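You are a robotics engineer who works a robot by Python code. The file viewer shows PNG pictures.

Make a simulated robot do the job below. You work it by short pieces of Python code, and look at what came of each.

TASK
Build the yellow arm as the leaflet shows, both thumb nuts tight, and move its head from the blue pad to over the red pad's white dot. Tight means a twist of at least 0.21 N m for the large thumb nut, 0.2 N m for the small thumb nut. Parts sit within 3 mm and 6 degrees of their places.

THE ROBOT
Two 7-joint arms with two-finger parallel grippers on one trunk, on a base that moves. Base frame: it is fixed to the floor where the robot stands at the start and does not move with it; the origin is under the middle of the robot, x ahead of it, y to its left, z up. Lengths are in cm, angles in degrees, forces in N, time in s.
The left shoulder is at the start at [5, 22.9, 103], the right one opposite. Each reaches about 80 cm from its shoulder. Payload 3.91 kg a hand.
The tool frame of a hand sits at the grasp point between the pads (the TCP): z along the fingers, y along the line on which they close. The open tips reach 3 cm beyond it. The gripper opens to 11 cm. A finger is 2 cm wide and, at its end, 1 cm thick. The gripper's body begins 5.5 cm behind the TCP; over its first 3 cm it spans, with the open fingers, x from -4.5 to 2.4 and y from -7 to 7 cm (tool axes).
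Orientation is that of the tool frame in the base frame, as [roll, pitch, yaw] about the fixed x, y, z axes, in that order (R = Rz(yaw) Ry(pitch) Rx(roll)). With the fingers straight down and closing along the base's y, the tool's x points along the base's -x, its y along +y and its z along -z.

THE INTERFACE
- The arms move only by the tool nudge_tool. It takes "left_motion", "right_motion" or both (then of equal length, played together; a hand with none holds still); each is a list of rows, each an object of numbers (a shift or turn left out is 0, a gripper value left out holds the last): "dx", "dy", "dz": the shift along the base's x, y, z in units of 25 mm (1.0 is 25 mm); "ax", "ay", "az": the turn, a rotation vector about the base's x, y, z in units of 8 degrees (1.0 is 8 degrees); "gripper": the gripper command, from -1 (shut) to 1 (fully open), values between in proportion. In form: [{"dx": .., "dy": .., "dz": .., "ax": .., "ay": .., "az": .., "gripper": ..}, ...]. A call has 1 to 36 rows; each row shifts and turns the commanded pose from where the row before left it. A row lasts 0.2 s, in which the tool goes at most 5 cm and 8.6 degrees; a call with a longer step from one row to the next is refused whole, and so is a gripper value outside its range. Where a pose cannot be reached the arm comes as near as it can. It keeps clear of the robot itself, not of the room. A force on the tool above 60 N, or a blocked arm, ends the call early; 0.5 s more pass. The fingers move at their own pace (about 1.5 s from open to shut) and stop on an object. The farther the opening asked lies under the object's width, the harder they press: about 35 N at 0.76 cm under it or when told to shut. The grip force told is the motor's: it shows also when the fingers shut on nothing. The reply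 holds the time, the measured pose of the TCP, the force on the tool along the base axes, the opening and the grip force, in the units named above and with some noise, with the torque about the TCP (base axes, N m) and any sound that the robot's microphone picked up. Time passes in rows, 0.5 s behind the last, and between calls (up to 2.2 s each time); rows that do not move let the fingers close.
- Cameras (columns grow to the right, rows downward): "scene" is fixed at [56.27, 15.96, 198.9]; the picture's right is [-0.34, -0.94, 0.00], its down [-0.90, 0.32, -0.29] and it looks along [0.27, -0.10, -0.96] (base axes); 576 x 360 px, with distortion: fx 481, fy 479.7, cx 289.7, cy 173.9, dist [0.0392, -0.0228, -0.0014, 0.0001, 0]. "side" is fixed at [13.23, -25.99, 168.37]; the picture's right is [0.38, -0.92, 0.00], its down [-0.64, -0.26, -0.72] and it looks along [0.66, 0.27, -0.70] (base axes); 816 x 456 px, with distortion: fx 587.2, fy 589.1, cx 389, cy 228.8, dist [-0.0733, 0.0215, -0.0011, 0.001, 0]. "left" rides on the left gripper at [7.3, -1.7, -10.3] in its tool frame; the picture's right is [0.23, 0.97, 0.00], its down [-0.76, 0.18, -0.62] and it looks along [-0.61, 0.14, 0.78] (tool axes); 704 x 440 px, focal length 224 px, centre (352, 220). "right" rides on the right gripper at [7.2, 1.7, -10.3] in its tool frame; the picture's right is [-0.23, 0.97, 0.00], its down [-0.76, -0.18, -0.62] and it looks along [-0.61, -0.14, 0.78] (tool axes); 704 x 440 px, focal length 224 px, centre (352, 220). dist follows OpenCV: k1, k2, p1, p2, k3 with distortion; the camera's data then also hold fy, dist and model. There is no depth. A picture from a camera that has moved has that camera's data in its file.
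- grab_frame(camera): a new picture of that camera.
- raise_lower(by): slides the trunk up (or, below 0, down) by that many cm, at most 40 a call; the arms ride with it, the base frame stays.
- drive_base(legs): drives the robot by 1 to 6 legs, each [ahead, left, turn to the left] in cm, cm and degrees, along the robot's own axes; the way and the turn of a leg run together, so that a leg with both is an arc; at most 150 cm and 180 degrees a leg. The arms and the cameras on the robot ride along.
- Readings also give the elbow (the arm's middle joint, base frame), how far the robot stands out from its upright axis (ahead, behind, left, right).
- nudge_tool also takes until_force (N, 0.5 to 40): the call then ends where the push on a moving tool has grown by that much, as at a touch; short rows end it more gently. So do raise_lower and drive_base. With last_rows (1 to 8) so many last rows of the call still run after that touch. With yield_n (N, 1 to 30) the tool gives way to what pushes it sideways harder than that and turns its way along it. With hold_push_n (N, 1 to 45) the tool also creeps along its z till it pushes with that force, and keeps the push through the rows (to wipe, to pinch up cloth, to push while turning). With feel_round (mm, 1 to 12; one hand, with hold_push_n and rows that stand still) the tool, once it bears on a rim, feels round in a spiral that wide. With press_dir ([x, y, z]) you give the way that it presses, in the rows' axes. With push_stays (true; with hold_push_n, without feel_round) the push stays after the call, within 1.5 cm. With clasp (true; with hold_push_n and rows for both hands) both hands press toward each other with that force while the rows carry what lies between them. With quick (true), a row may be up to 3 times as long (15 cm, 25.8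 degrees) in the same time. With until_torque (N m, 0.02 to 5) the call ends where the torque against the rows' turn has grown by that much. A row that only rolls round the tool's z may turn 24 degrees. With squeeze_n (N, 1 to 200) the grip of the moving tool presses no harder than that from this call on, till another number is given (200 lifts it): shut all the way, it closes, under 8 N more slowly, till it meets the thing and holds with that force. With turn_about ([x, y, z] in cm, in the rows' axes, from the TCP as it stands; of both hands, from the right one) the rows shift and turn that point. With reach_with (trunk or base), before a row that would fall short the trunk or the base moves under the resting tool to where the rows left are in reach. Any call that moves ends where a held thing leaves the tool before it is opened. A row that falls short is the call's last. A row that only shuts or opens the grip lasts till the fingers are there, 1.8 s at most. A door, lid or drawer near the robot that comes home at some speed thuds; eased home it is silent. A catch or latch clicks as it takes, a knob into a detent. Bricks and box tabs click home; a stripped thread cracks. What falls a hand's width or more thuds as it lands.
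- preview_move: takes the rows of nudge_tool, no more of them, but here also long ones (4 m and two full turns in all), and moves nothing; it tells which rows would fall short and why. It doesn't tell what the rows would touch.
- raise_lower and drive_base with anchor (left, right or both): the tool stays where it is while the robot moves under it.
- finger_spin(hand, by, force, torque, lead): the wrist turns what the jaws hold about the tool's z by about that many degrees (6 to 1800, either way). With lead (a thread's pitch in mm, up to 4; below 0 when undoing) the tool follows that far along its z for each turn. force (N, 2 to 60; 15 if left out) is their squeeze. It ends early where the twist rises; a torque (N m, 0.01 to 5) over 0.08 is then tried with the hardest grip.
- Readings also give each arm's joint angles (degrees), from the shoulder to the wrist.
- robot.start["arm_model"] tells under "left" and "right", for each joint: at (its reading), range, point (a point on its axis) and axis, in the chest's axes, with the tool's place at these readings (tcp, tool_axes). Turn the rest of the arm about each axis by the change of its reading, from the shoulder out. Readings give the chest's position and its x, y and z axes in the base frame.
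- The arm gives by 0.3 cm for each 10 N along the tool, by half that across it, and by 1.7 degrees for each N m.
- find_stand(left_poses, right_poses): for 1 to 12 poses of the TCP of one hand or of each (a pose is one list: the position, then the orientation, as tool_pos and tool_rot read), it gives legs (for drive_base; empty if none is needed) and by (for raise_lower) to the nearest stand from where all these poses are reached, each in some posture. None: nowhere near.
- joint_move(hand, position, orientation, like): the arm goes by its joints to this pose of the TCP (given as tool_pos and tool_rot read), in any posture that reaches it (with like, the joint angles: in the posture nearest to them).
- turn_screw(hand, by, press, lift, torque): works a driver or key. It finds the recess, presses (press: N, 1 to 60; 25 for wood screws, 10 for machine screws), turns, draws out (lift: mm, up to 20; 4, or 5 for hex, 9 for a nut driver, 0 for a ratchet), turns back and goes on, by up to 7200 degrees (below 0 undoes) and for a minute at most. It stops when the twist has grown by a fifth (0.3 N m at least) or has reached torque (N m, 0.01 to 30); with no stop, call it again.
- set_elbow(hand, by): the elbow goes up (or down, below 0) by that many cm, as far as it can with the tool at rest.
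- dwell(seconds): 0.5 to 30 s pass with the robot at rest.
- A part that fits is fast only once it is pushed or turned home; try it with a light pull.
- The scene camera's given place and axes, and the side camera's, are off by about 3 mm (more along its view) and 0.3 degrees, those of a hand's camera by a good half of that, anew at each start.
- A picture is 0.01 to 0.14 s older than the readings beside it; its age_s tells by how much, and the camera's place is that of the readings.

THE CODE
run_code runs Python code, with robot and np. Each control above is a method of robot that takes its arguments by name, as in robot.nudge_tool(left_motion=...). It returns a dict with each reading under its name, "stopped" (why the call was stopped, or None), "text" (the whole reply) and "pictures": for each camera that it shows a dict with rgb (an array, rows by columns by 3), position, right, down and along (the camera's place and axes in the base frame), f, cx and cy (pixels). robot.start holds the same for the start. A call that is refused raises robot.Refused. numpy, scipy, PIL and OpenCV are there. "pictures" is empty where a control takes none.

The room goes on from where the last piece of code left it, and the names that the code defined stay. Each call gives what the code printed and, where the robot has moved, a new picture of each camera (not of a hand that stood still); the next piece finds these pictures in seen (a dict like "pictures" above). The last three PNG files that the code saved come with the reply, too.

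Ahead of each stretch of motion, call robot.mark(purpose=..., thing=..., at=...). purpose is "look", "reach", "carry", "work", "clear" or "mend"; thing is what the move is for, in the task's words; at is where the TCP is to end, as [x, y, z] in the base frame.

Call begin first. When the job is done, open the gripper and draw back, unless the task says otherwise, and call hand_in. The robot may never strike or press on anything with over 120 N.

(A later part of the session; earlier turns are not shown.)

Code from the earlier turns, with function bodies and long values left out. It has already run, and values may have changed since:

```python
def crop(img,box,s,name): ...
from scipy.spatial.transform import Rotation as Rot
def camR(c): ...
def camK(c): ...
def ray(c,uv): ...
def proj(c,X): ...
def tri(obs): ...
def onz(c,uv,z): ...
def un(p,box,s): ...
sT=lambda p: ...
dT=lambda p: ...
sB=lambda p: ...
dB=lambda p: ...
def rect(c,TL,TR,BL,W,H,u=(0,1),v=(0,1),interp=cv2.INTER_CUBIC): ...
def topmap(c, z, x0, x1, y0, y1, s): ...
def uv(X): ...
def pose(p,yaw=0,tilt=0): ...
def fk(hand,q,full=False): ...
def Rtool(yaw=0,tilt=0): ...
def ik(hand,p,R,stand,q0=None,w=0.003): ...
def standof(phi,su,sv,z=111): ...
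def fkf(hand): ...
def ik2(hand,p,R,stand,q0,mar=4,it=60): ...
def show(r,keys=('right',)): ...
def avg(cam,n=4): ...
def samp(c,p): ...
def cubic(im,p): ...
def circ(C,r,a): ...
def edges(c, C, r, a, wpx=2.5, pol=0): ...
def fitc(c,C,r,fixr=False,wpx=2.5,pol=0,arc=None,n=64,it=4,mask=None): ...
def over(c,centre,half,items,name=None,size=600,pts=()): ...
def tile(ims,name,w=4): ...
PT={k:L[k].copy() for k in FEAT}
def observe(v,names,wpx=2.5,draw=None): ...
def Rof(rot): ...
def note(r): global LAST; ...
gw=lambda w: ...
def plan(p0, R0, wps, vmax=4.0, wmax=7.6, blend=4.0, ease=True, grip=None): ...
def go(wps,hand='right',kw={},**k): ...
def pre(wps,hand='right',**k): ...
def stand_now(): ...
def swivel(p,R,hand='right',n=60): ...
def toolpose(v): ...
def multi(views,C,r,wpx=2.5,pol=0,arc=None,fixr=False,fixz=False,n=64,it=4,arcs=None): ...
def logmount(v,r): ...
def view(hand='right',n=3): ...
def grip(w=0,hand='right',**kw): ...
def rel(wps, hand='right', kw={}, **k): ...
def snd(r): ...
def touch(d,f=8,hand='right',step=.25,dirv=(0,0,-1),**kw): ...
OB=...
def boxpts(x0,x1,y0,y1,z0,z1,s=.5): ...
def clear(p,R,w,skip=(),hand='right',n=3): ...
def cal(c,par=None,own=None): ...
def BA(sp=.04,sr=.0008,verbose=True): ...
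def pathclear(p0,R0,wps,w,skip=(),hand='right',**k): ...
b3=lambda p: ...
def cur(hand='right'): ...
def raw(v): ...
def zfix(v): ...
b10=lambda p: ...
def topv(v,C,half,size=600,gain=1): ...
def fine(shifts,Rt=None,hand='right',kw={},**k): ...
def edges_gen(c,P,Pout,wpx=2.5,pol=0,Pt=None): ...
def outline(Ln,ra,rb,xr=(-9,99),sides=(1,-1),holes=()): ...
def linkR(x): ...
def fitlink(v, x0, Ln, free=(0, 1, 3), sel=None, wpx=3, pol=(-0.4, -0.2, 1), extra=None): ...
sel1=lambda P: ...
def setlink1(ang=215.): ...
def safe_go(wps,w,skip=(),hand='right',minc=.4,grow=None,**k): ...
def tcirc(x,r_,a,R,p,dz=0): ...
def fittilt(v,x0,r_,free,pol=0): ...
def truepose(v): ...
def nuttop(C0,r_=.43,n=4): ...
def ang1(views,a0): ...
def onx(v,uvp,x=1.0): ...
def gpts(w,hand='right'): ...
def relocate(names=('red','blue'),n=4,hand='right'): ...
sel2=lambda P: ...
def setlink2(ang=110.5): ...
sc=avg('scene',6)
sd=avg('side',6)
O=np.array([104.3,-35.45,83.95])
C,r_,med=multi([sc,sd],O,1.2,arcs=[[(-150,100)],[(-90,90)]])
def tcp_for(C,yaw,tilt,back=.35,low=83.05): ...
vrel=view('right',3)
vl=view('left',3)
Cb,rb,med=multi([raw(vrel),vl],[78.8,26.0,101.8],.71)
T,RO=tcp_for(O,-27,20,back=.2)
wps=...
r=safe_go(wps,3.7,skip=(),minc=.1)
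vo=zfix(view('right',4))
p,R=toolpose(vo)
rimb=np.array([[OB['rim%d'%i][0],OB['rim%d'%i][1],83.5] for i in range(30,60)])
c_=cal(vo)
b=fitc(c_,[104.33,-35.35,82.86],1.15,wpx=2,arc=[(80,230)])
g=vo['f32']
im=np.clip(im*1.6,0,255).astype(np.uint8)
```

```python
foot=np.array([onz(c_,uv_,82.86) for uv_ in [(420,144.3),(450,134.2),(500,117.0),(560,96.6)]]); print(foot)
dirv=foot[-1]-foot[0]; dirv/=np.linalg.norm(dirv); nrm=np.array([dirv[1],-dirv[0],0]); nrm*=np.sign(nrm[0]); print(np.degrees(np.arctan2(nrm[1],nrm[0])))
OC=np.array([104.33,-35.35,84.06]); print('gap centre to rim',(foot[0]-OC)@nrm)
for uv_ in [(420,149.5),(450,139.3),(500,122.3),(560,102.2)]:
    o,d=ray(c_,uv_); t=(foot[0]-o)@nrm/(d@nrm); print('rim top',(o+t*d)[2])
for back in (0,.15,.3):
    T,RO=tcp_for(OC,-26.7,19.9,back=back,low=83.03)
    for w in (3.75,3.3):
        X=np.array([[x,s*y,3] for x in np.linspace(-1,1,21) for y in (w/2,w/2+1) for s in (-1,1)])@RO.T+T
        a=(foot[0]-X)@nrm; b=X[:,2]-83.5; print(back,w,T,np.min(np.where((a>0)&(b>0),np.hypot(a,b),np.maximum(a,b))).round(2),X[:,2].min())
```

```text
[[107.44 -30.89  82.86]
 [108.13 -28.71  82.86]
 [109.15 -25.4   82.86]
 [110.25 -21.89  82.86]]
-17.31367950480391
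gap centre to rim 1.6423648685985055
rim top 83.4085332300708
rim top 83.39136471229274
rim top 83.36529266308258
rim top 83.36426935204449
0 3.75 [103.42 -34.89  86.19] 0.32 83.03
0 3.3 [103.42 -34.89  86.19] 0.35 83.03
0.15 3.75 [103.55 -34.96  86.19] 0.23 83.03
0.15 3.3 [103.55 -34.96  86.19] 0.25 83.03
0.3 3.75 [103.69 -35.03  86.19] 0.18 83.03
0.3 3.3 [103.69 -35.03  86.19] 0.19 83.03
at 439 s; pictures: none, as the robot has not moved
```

```python
T,RO=tcp_for(OC,-26.7,19.9,back=.2,low=83.05); p,R=toolpose(vo); d=T-p; print(d)
r=rel([d+[-.1,.05,1.3],d],vmax=1.5,blend=1,kw=dict(until_force=6))
vo2=zfix(view('right',4)); p,R=toolpose(vo2); print(p,T)
f=fitc(cal(vo2),OC,1.2,wpx=3); print(f['C'],f['r'],f['inl'],R.T@(f['C']-p))
b=fitc(cal(vo2),np.r_[OC[:2],82.86],1.18,wpx=2,arc=[(80,230)]); print('bottom',b['C'],b['r'],b['inl'],R.T@(b['C']-p))
over(cal(vo2),OC,4,[(f['C'],f['r']),(b['C'],b['r'])],'a.png',size=700)
```

```text
[ 1.04 -0.27 -3.45]
t=441.1 stopped=None | right pos=[103.67, -35.02, 86.33] rot=[-179.8, 19.9, 153.3] F=[-0.5, -0.2, -0.3] M=[-0.06, 0.0, 0.01] w=3.75 g=0.0 q=[81.6, 79.2, -94.3, 37.1, -86.6, 62.0, -163.8] el=[69.21, -23.57, 108.42]
[103.71 -34.96  86.45] [103.6  -34.98  86.21]
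[104.52 -35.39  84.06] 1.2378900611200814 0.859375 [-0.05 -0.01  2.56]
bottom [104.48 -35.39  82.86] 1.1575283032634387 0.9629629629629629 [ 0.39 -0.01  3.67]
at 441 s; pictures: scene, right, side, a.png
```

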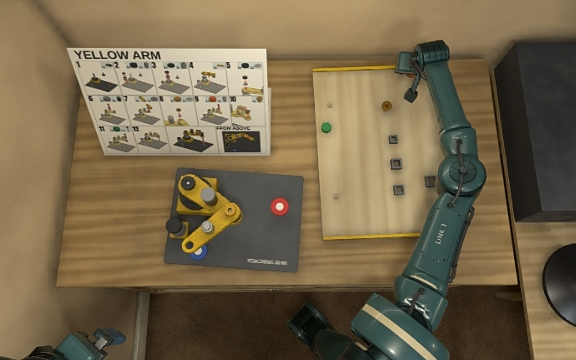

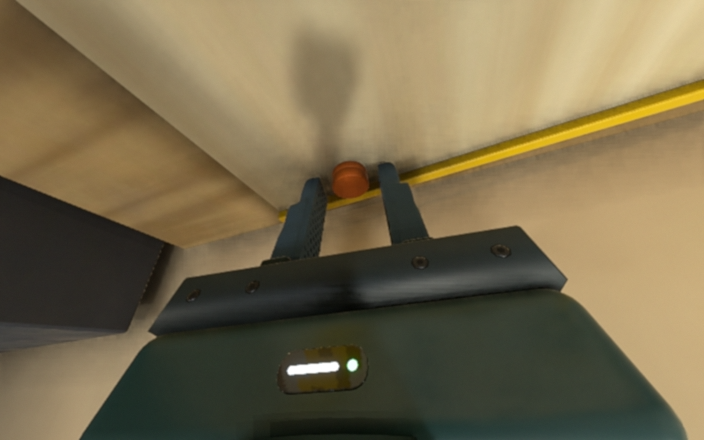

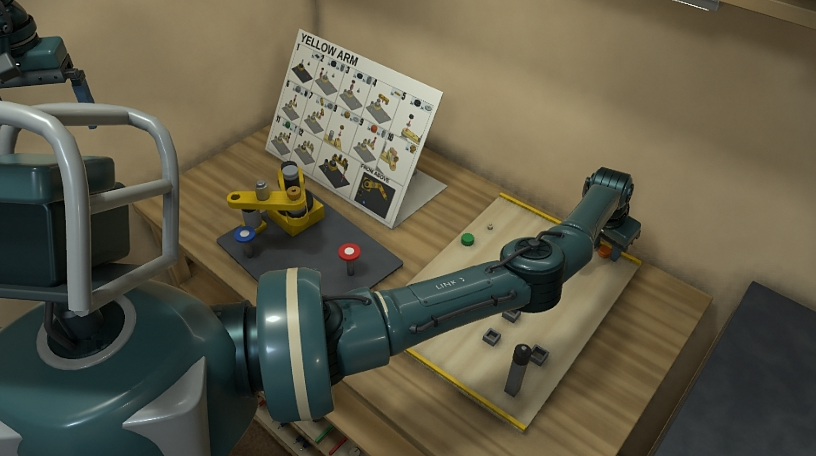

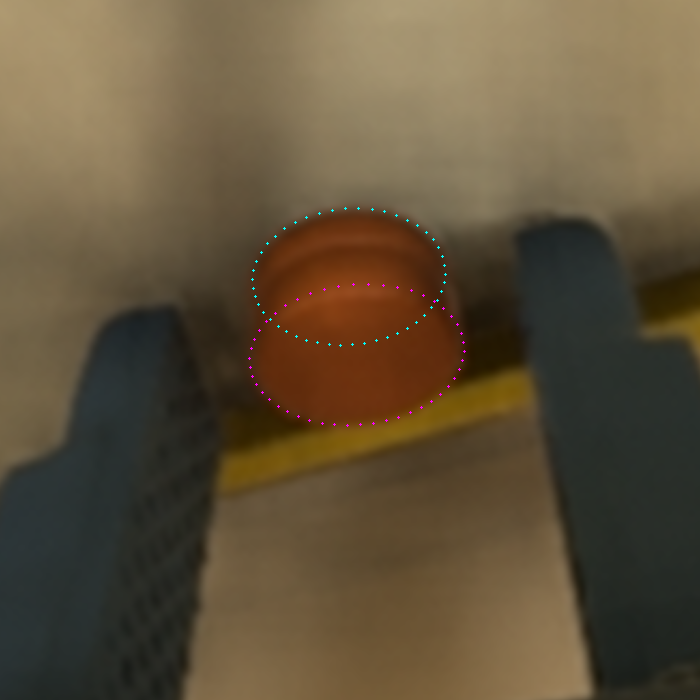

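```python
r=touch(.16,4,step=.08)
r=grip(0); snd(r)
vg=zfix(view('right',4)); p,R=toolpose(vg); RG=R.copy(); print(p)
f=fitc(cal(vg),[104.45,-35.39,84.06],1.2,wpx=3); print(f['C'],f['r'],f['inl'],R.T@(f['C']-p)); OT=R.T@(f['C']-p)
b=fitc(cal(vg),np.r_[f['C'][:2],82.86],1.18,wpx=2,arc=[(80,230)]); print('bottom',b['C'],b['r'],b['inl'],R.T@(b['C']-p))
over(cal(vg),OC,3,[(f['C'],f['r']),(b['C'],b['r'])],'a.png',size=600)
```

```text
t=441.9 stopped=None | right pos=[103.57, -35.06, 86.27] rot=[-179.8, 20.0, 153.2] F=[-0.2, -0.8, 1.7] M=[0.01, -0.04, -0.01] w=3.72 g=0.1 q=[81.3, 79.2, -94.3, 37.2, -86.5, 61.7, -163.6] el=[69.21, -23.57, 108.42]
t=442.4 stopped=None | right pos=[103.58, -35.03, 86.23] rot=[-179.9, 20.1, 153.2] F=[0.5, 1.2, 1.3] M=[0.06, -0.05, 0.02] w=2.3 g=34.6 q=[81.2, 79.3, -94.3, 37.4, -86.4, 61.6, -163.5] el=[69.18, -23.73, 108.39]
[103.7  -34.96  86.23]
[104.49 -35.43  84.06] 1.187495823833483 0.546875 [-0.11 -0.06  2.36]
bottom [104.43 -35.33  82.86] 1.131078854680874 0.9259259259259259 [0.39 0.   3.45]
at 442 s; pictures: scene, right, side, a.png
```

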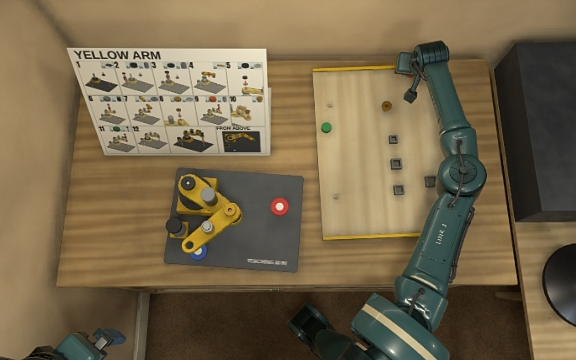

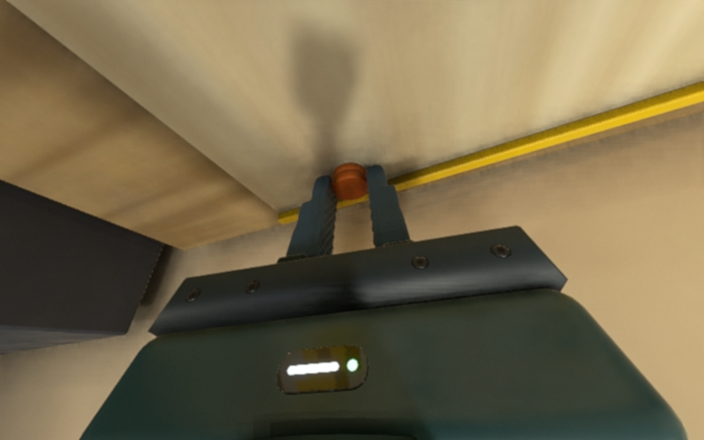

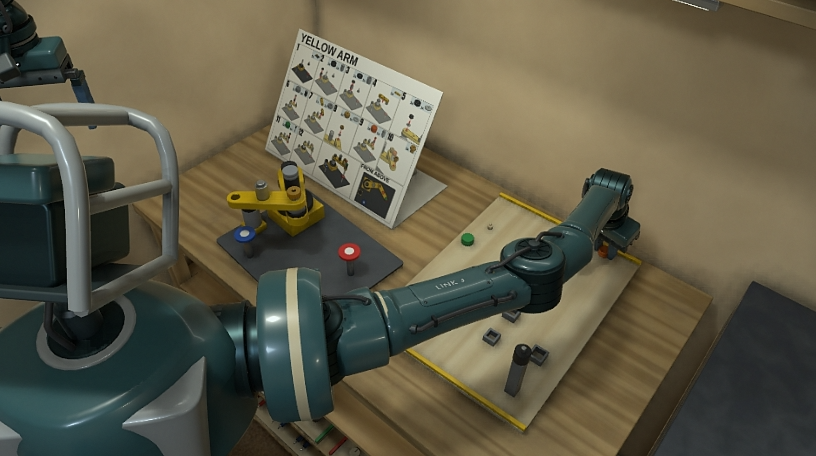

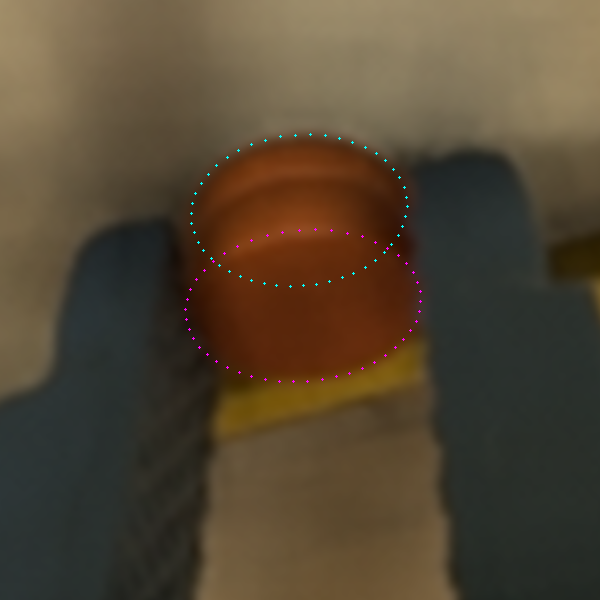

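```python
OBt=np.array([0.37,0.0,3.42]); OB.pop('orange')
BOSS=np.array([78.8,26.0,101.8])
Tt=BOSS+[0,0,2.6]-RG@OBt
robot.mark(purpose='carry',thing='orange cap',at=[float(x) for x in (Tt-[0,0,3.2]).round(1)])
p,R=cur()
wps=[(p+[-1,0.5,4],R),(np.array([92,-14,99]),None),(np.array([81,14,108.3]),None),(Tt,RG)]
r=safe_go(wps,2.3,skip=('rim',),minc=.2)
v=view('right',4); vr=raw(v); pr,Rr=toolpose(vr); print(pr,Rot.from_matrix(Rr).as_euler('xyz',degrees=True))
vl=view('left',3); sd=avg('side',4)
cb=pr+Rr@OBt; print(cb)
tile([over(cal(q),cb-[0,0,1],4,[(cb,1.15),(cb+[0,0,1.2],1.18),(BOSS,.71)],size=500) for q in (vr,vl,sd)],'a.png',3)
```

```text
[(2.7, 'finger', 'Amot2', 18), (2.7, 'finger', 'Amot2', 19)] every row is in reach
t=447.0 stopped=None | right pos=[78.02, 26.23, 107.55] rot=[-179.8, 20.0, 153.1] F=[0.6, 0.0, -0.4] M=[0.0, -0.01, 0.03] w=2.3 g=35.1 q=[123.0, 28.0, -102.8, 99.1, -77.5, 100.7, -56.6] el=[74.67, -0.67, 124.86]
[ 77.94  26.53 107.63] [-179.72   20.03  153.22]
[ 78.67  26.15 104.29]
at 447 s; pictures: scene, right, side, a.png
```

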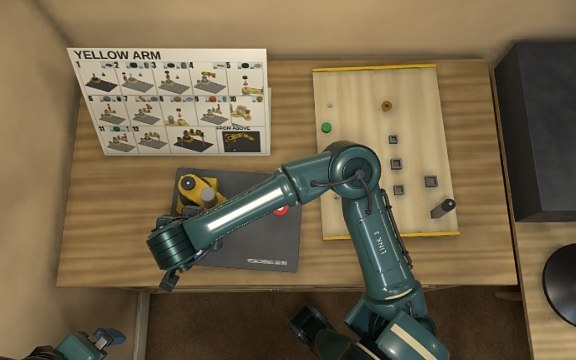

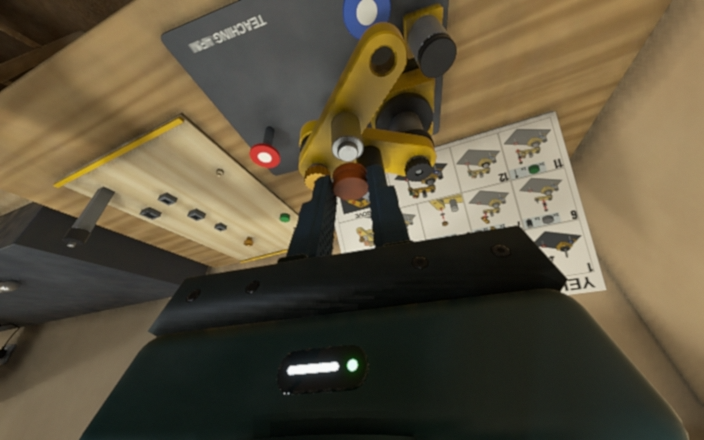

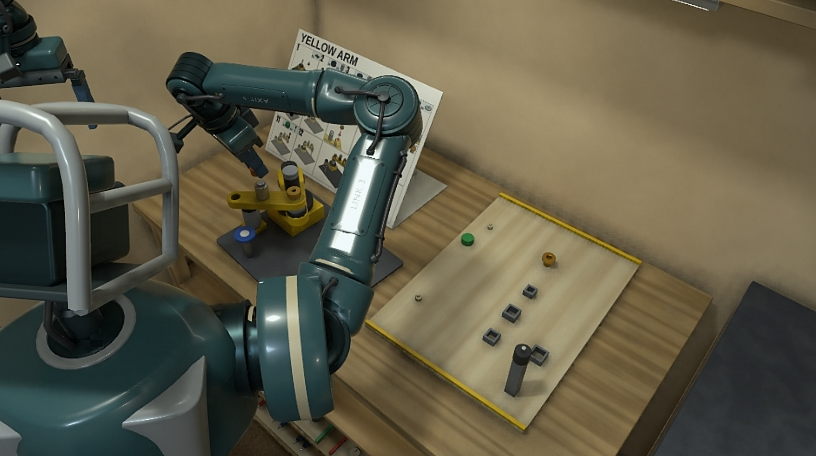

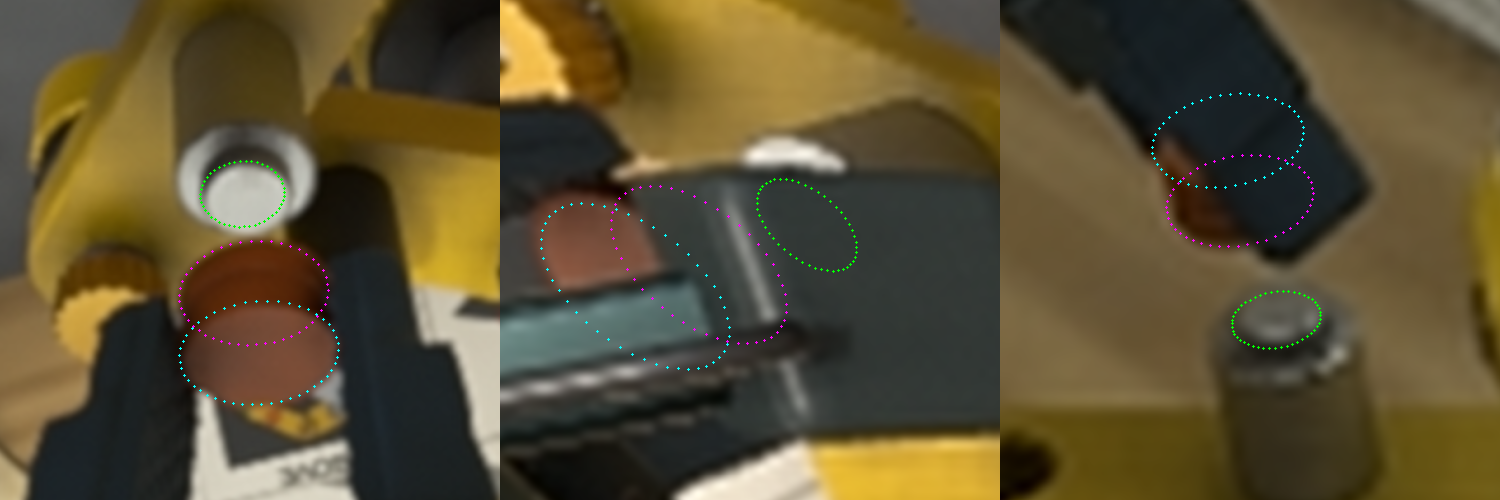

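```python
v,p,R=relocate(('red','blue','A2end','cap0'),4); print('true',p,Rot.from_matrix(R).as_euler('xyz',degrees=True),'raw',toolpose(v)[0])
sd=avg('side',8); sc=avg('scene',4)
Cb,rb,med=multi([v,sd],BOSS,.71,arcs=[[(0,360)],[(-60,120)]]); print('boss 2v',Cb,rb,med)
for z in (101.7,101.8,101.9):
    f=fitc(cal(v),np.r_[BOSS[:2],z],.71,wpx=2,pol=0); print(z,f['C'],f['r'],f['inl'])
ft_=fitc(cal(v),np.r_[BOSS[:2],98.5],1.15,wpx=2,arc=[(80,230)],fixr=True); print('motor foot',ft_['C'],ft_['inl'])
cb=p+R@OBt
ct=fitc(cal(v),cb+[0,0,1.2],1.18,wpx=2); print('cap top',ct['C'],ct['r'],ct['inl'],R.T@(ct['C']-p))
cbb=fitc(cal(v),cb,1.14,wpx=2,arc=[(80,230)]); print('cap bottom',cbb['C'],cbb['r'],cbb['inl'],R.T@(cbb['C']-p))
C2,r2,med=multi([v,sd],cb,1.14,arcs=[[(80,230)],[(120,230)]],fixr=True); print('cap bottom 2v',C2,r2,med,R.T@(C2-p))
tile([over(cal(q),cb-[0,0,1],3,[(C2,1.14),(C2+[0,0,1.2],1.18),(Cb,rb)],size=600) for q in (v,sd)],'a.png',2)
```

```text
landmarks ['red', 'A2end', 'cap0']
true [ 77.93  26.45 107.63] [-179.66   20.08  153.25] raw [ 77.94  26.53 107.63]
boss 2v [ 78.77  26.01 102.02] 0.7260721846137403 0.22798341878616382
101.7 [ 78.99  25.84 101.7 ] 0.7402021333395613 0.734375
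101.8 [ 78.92  25.89 101.8 ] 0.7346526145665755 0.71875
101.9 [ 78.85  25.95 101.9 ] 0.7290703653420624 0.71875
motor foot [78.75 26.02 98.5 ] 0.8518518518518519
cap top [ 78.7   26.05 105.49] 1.1547975463389233 0.84375 [-0.08  0.    2.31]
cap bottom [ 78.71  26.1  104.29] 1.2145608576416633 0.7777777777777778 [0.34 0.06 3.43]
cap bottom 2v [ 78.69  26.08 104.21] 1.1400066212588196 0.1211921302825822 [0.38 0.03 3.5 ]
at 447 s; pictures: a.png
```

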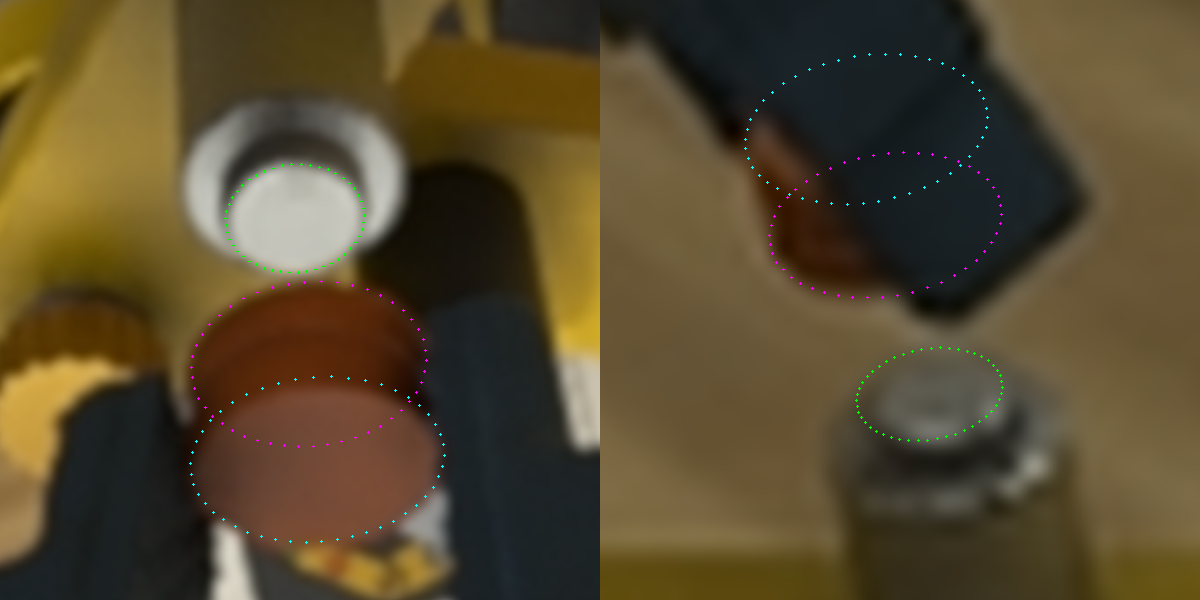

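```python
OBt=np.array([0.36,0.02,3.46]); BOSS=np.array([78.78,26.01,102.0])
r=rel([[0.07,-0.05,-1.0],[0.07,-0.05,-1.8]],vmax=1.5)
v,p,R=relocate(('red','blue','A2end','cap0'),4); print('true',p,Rot.from_matrix(R).as_euler('xyz',degrees=True),'raw',toolpose(v)[0])
cb=p+R@OBt; print('cap bottom',cb)
ft2=fitc(cal(v),np.r_[BOSS[:2],98.5],1.15,wpx=2,arc=[(80,230)],fixr=True); print('motor foot',ft2['C'],ft2['inl'])
sd=avg('side',6)
tile([over(cal(q),cb-[0,0,1],3,[(cb,1.14),(cb+[0,0,1.2],1.18),(BOSS,.72),(BOSS-[0,0,.6],1.1)],size=600) for q in (v,sd)],'a.png',2)
```

```text
t=448.0 stopped=None | right pos=[78.05, 26.16, 105.84] rot=[-179.8, 20.0, 153.1] F=[0.0, 0.3, -0.3] M=[0.01, -0.01, 0.01] w=2.3 g=35.6 q=[121.3, 28.5, -103.7, 100.6, -79.1, 99.1, -55.5] el=[75.02, -0.87, 124.33]
landmarks ['red', 'blue', 'A2end', 'cap0']
true [ 78.15  26.29 105.88] [-179.77   19.98  153.17] raw [ 78.13  26.19 105.86]
cap bottom [ 78.91  25.91 102.51]
motor foot [78.82 25.94 98.5 ] 0.7037037037037037
at 448 s; pictures: scene, right, side, a.png
```

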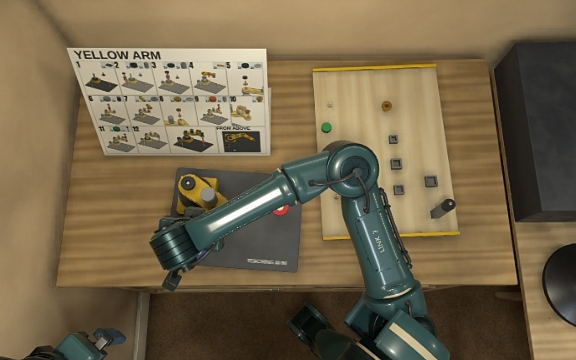

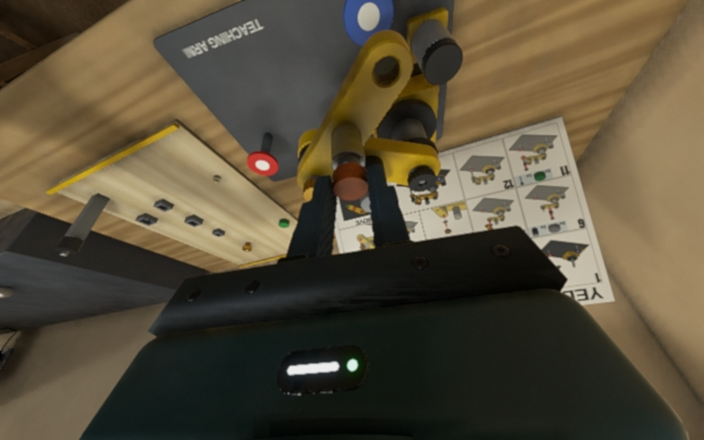

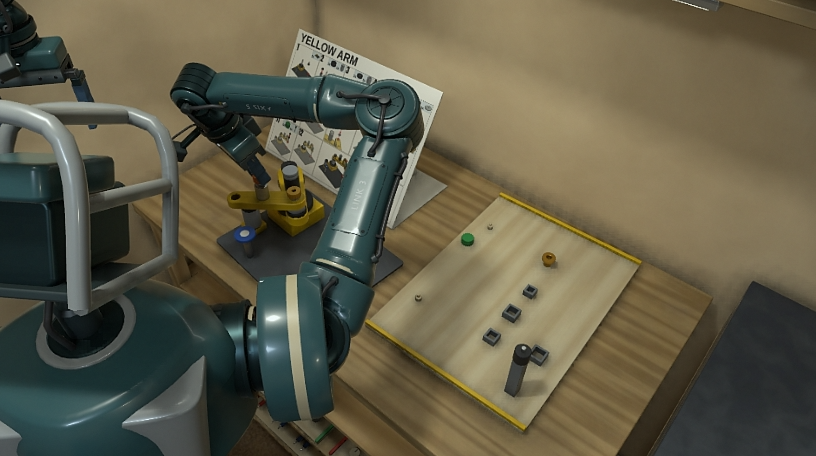

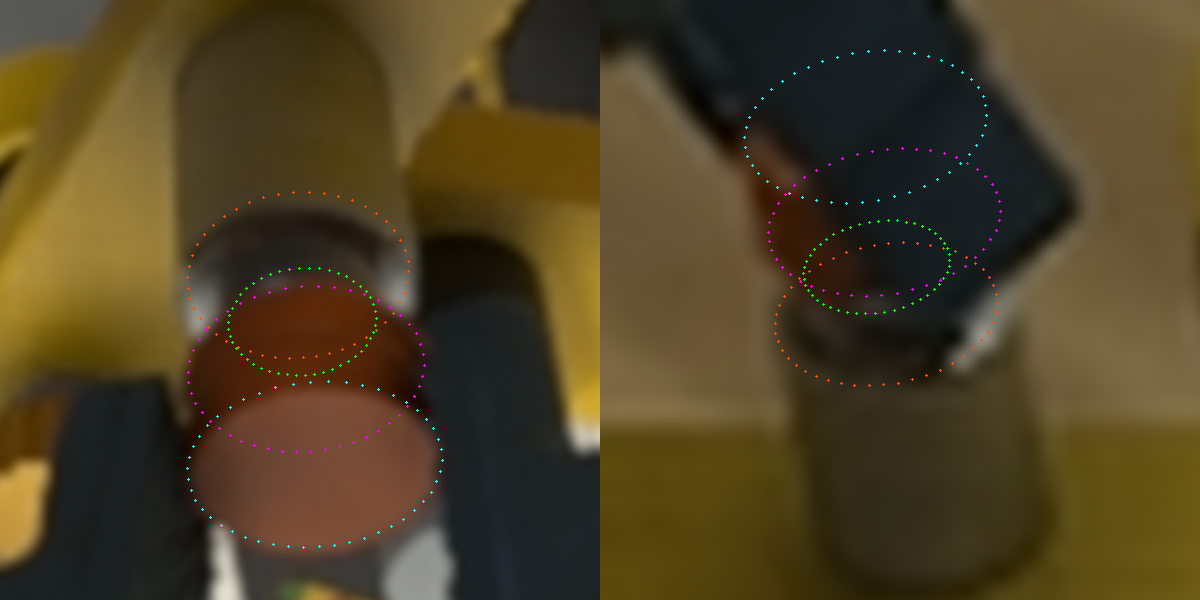

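```python
rows=[dict(dx=-.035/2.5,dy=.028/2.5,dz=-.1/2.5)]*2+[dict(dz=-.15/2.5)]*10
r=note(robot.nudge_tool(right_motion=rows,until_force=10)); show(r); snd(r)
v,p,R=relocate(('red','blue','A2end','cap0'),4); print('true',p,Rot.from_matrix(R).as_euler('xyz',degrees=True),'raw',toolpose(v)[0])
cb=p+R@OBt; print('cap bottom',cb)
ct=fitc(cal(v),cb+[0,0,1.2],1.16,wpx=2); print('cap top',ct['C'],ct['r'],ct['inl'],R.T@(ct['C']-p))
sd=avg('side',6)
tile([over(cal(q),cb-[0,0,1],3,[],size=600) for q in (v,sd)],'a.png',2)
```

```text
t=450.9 stopped=stopped in row 12 (right hand): the force on the tool changed by as much as was asked; the commanded pose now lies on the row's line, as far along as the tool got | right pos=[78.0, 26.39, 104.95] rot=[-179.9, 20.2, 153.2] F=[2.2, -0.4, 1.5] M=[-0.06, -0.07, -0.04] w=2.3 g=34.5 q=[120.4, 28.3, -104.0, 101.3, -80.0, 98.4, -54.7] el=[75.39, -0.38, 123.95]
   >> heard: snap
   >> stopped in row 12 (right hand): the force on the tool changed by as much as was asked; the commanded pose now lies on the row's line, as far along as the tool got
landmarks ['red', 'blue', 'cap0']
true [ 78.07  26.38 104.95] [-179.71   20.22  153.25] raw [ 78.12  26.4  104.99]
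cap bottom [ 78.84  26.   101.58]
cap top [ 78.91  25.93 102.78] 1.172087715952604 0.9375 [-0.14 -0.01  2.37]
at 451 s; pictures: scene, right, side, a.png
```

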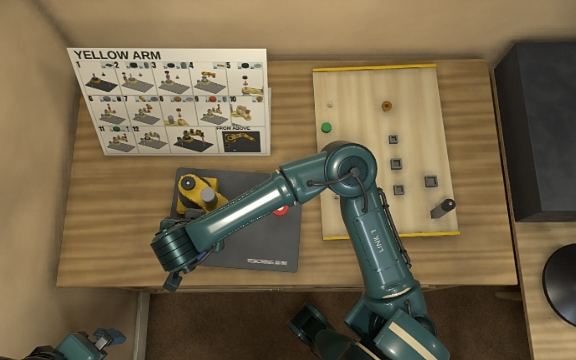

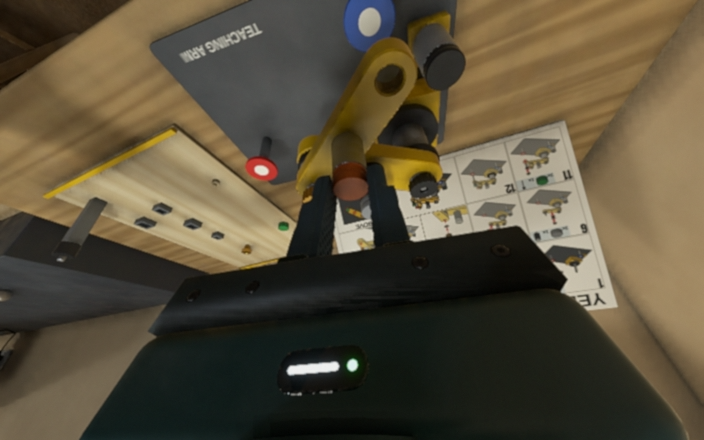

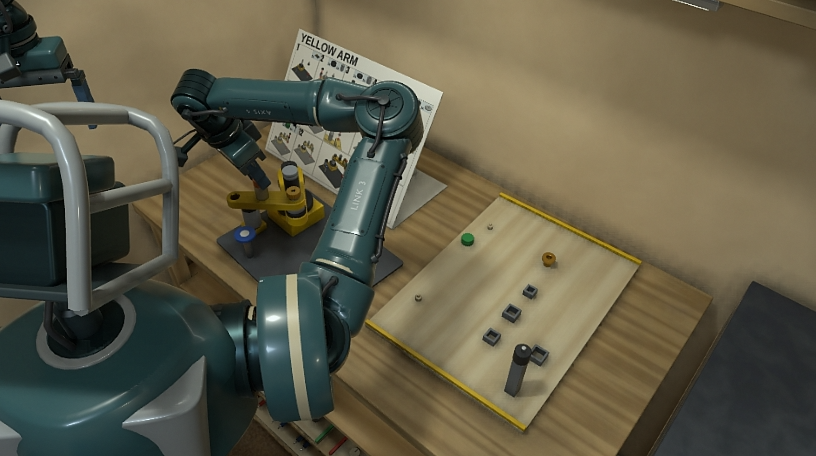

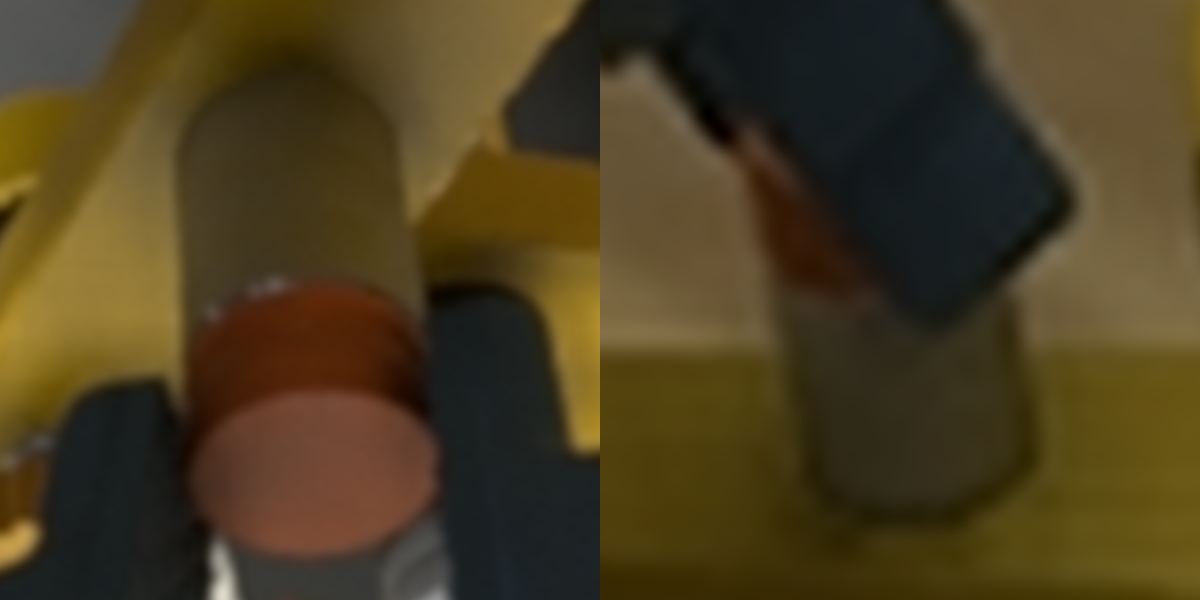

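```python
B=PT['brass']; sc=avg('scene',6)
tile([over(cal(q),B-[0,0,1],2.5,[],size=450) for q in (sc,sd,vo)]+[over(cal(q),B-[0,0,1],2.5,[(B,1.25),(B-[0,0,.8],1.25),(np.r_[B[:2],82.86],.8)],size=450) for q in (sc,sd,vo)],'b.png',3)
robot.mark(purpose='clear',thing='orange cap',at=[77.5,26.6,108])
r=grip(4.0); snd(r)
OB['Amot2']=(78.8,26.0,1.2,102.8)
robot.mark(purpose='reach',thing='brass bush',at=[97.08,-25.22,87.0])
p,R=cur()
wps=[(p+[-.3,.15,3.5],R),(np.array([82,12,107]),None),(np.r_[B[:2],95.5],Rtool(-45)),(np.r_[B[:2],91],None)]
r=safe_go(wps,4.0,skip=(),minc=.1,grow=(3,4.5))
vb=zfix(view('right',4)); p,R=toolpose(vb); print(p)
over(cal(vb),B-[0,0,.5],3,[(B,1.25),(B,.55)],'a.png',size=600)
```

```text
t=451.4 stopped=None | right pos=[78.01, 26.6, 104.83] rot=[-179.8, 20.2, 153.2] F=[-0.4, 0.3, -0.3] M=[0.0, 0.01, -0.03] w=4.0 g=0.1 q=[120.3, 28.1, -104.0, 101.2, -80.0, 98.3, -54.5] el=[75.31, -0.37, 123.87]
[(0.7, 'finger', 'Amot2', 0), (1.4, 'finger', 'Amot2', 0)] every row is in reach
t=455.4 stopped=None | right pos=[96.8, -25.12, 90.98] rot=[179.8, -0.2, 134.9] F=[1.6, 0.5, -0.8] M=[0.03, -0.02, 0.02] w=4.5 g=0.0 q=[106.8, 85.5, -108.4, 60.7, -87.9, 89.1, -129.6] el=[66.62, -26.16, 110.68]
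[ 96.76 -25.15  91.01]
at 455 s; pictures: scene, right, side, b.png, a.png
```

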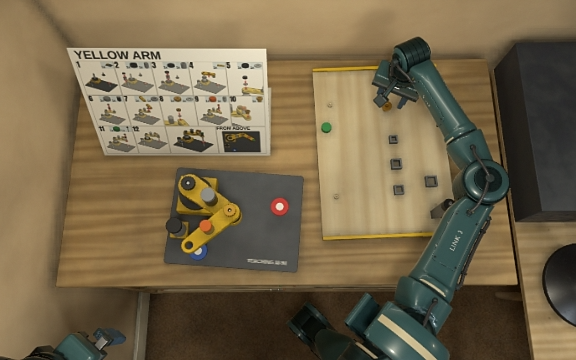

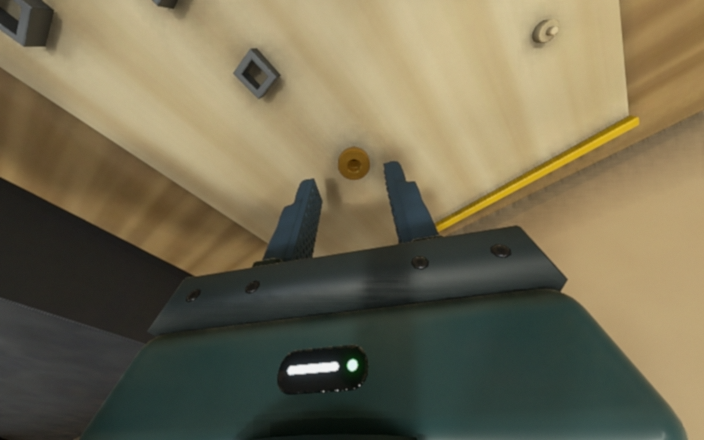

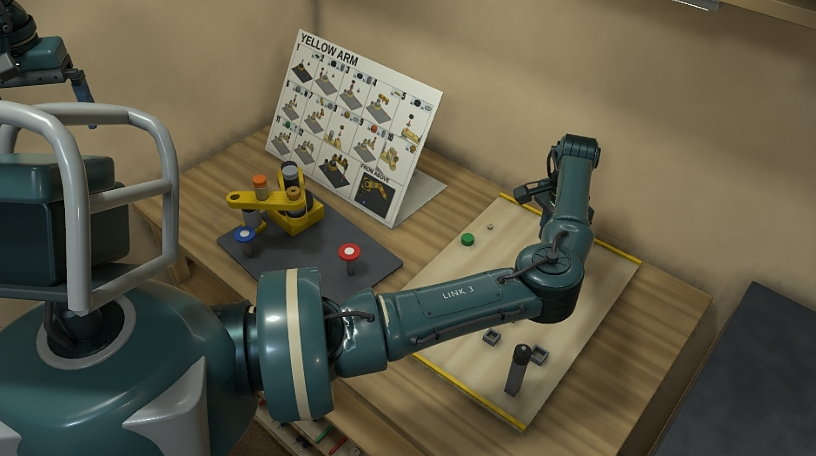

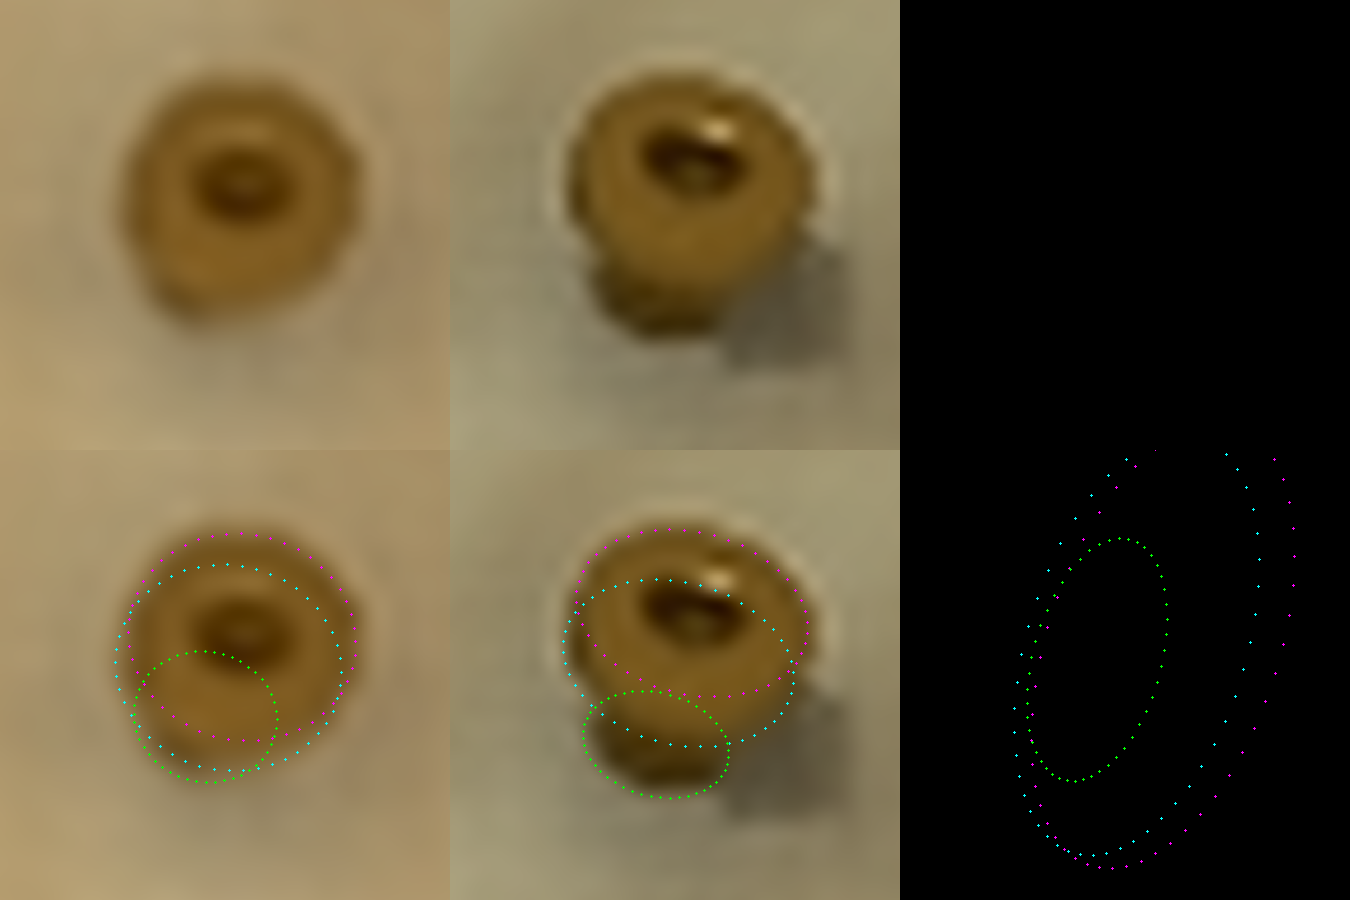

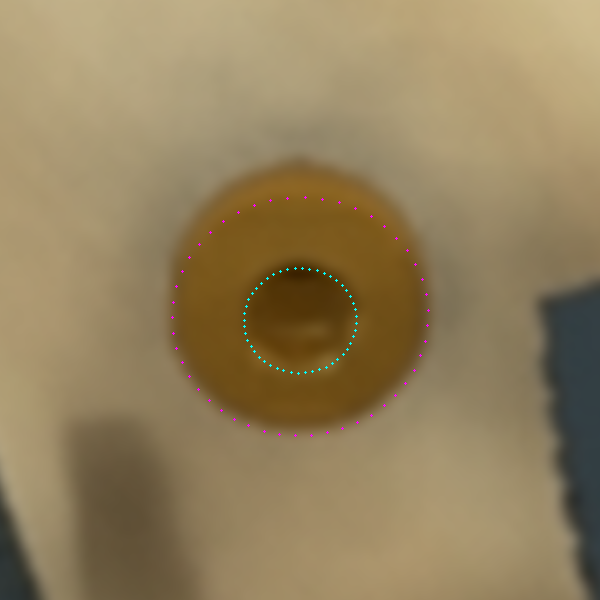

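```python
Ct,rt,med=multi([vb,sd,sc],B,1.25,arcs=[[(-130,40)],[(-70,70)],[(-110,30)]]); print('top',Ct,rt,med)
ft=fitc(cal(vb),B,1.25,arc=[(-135,45)],wpx=2); print('top hand',ft['C'],ft['r'],ft['inl'])
for z in (84.15,84.25,84.35,84.45):
    fb=fitc(cal(vb),np.r_[ft['C'][:2],z],ft['r'],arc=[(60,120),(150,210)],wpx=2,fixr=True); print(z,fb['C']-np.r_[ft['C'][:2],z],fb['inl'])
print(R.T@(ft['C']-p))
```

```text
top [ 97.01 -25.11  85.11] 1.2546022442554172 0.21790032712770202
top hand [ 97.02 -25.13  84.99] 1.276475072618542 1.0
84.15 [ 0.05 -0.07  0.  ] 0.9545454545454546
84.25 [ 0.03 -0.04  0.  ] 1.0
84.35 [ 0.01 -0.01  0.  ] 1.0
84.45 [-0.01  0.02  0.  ] 1.0
[-0.18  0.19  6.02]
at 455 s; pictures: none, as the robot has not moved
```

```python
r=rel([[0.22,0.02,-1.6],[0.22,0.02,-3.52]],vmax=2.0)
vb2=zfix(view('right',4)); p,R=toolpose(vb2); print(p)
f2=fitc(cal(vb2),ft['C'],1.27,arc=[(-135,45)],wpx=2); print('top hand',f2['C'],f2['r'],f2['inl'],R.T@(f2['C']-p))
Ct,rt,med=multi([vb,vb2],ft['C'],1.27,arc=[(-135,45)]); print('top',Ct,rt,med,R.T@(Ct-p))
over(cal(vb2),B-[0,0,.5],3,[(f2['C'],f2['r']),(f2['C']-[0,0,.6],f2['r']),(np.r_[f2['C'][:2],82.86],.8)],'a.png',size=600)
```

```text
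t=456.7 stopped=None | right pos=[97.27, -25.17, 87.51] rot=[179.9, 0.0, 135.0] F=[-0.2, 0.3, 1.0] M=[0.0, 0.02, 0.0] w=4.5 g=0.1 q=[101.2, 84.0, -110.5, 58.5, -84.0, 82.6, -130.7] el=[67.31, -25.65, 110.23]
[ 97.21 -25.18  87.46]
top hand [ 97.03 -25.15  84.99] 1.266902428313359 1.0 [ 0.14 -0.12  2.47]
top [ 97.01 -25.12  85.04] 1.2683369132217024 0.06037278626481268 [ 0.18 -0.1   2.42]
at 457 s; pictures: scene, right, side, a.png
```

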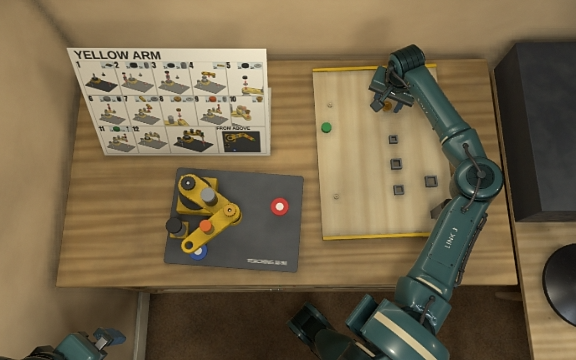

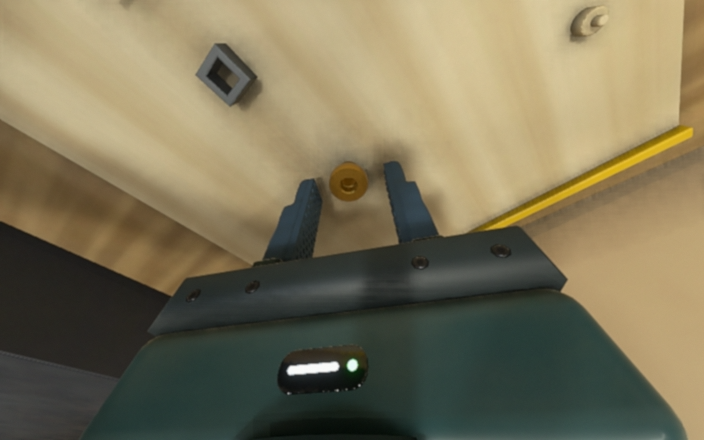

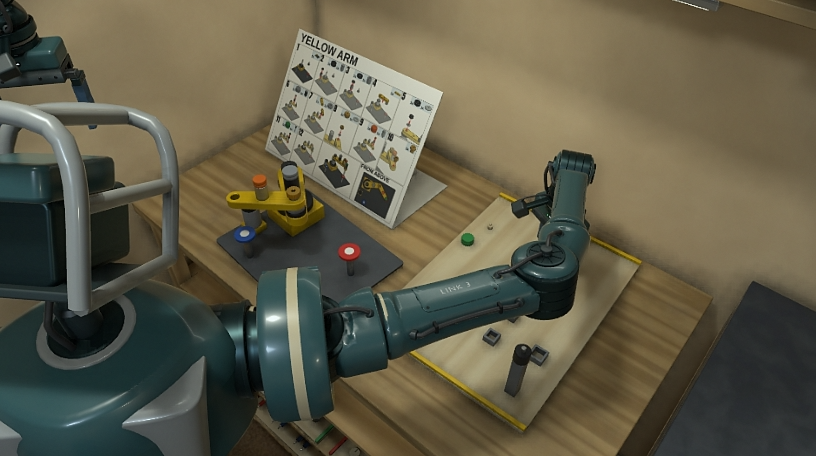

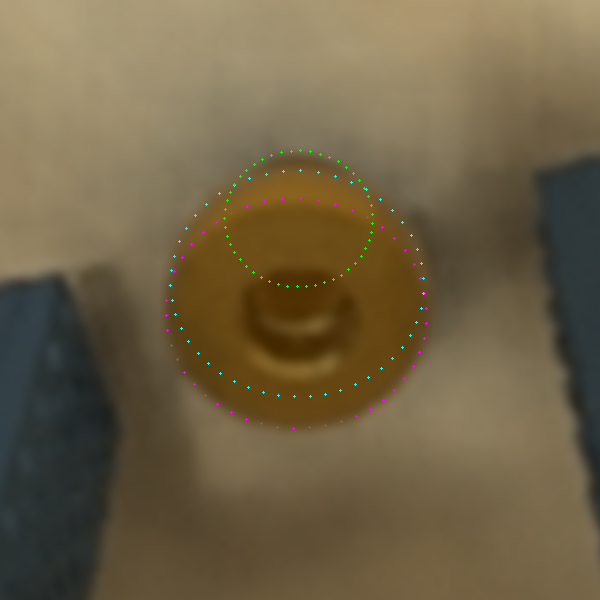

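```python
s=R@np.array([0.07,-0.06,0])/2.5
r=note(robot.nudge_tool(right_motion=[dict(dx=float(s[0]),dy=float(s[1])),dict(gripper=-1)])); show(r); snd(r)
vg=zfix(view('right',4)); p,R=toolpose(vg); print(p); RG=R.copy()
f2=fitc(cal(vg),ft['C'],1.27,arc=[(-110,20)],wpx=2,fixr=True); print('top hand',f2['C'],f2['r'],f2['inl'],R.T@(f2['C']-p)); BT=R.T@(f2['C']-p)
over(cal(vg),B-[0,0,.5],3,[(f2['C'],f2['r']),(f2['C']-[0,0,.6],f2['r']),(np.r_[f2['C'][:2],82.86],.8)],'a.png',size=600)
```

```text
t=457.5 stopped=None | right pos=[97.29, -25.22, 87.5] rot=[179.9, 0.0, 135.0] F=[-1.1, 0.8, 0.4] M=[-0.02, 0.0, 0.0] w=2.48 g=35.7 q=[101.2, 84.2, -110.4, 58.8, -84.1, 82.6, -130.6] el=[67.3, -25.49, 110.06]
[ 97.18 -25.2   87.49]
top hand [ 97.14 -25.15  84.99] 1.2700015575136347 0.8333333333333334 [0.06 0.   2.5 ]
at 458 s; pictures: scene, right, side, a.png
```

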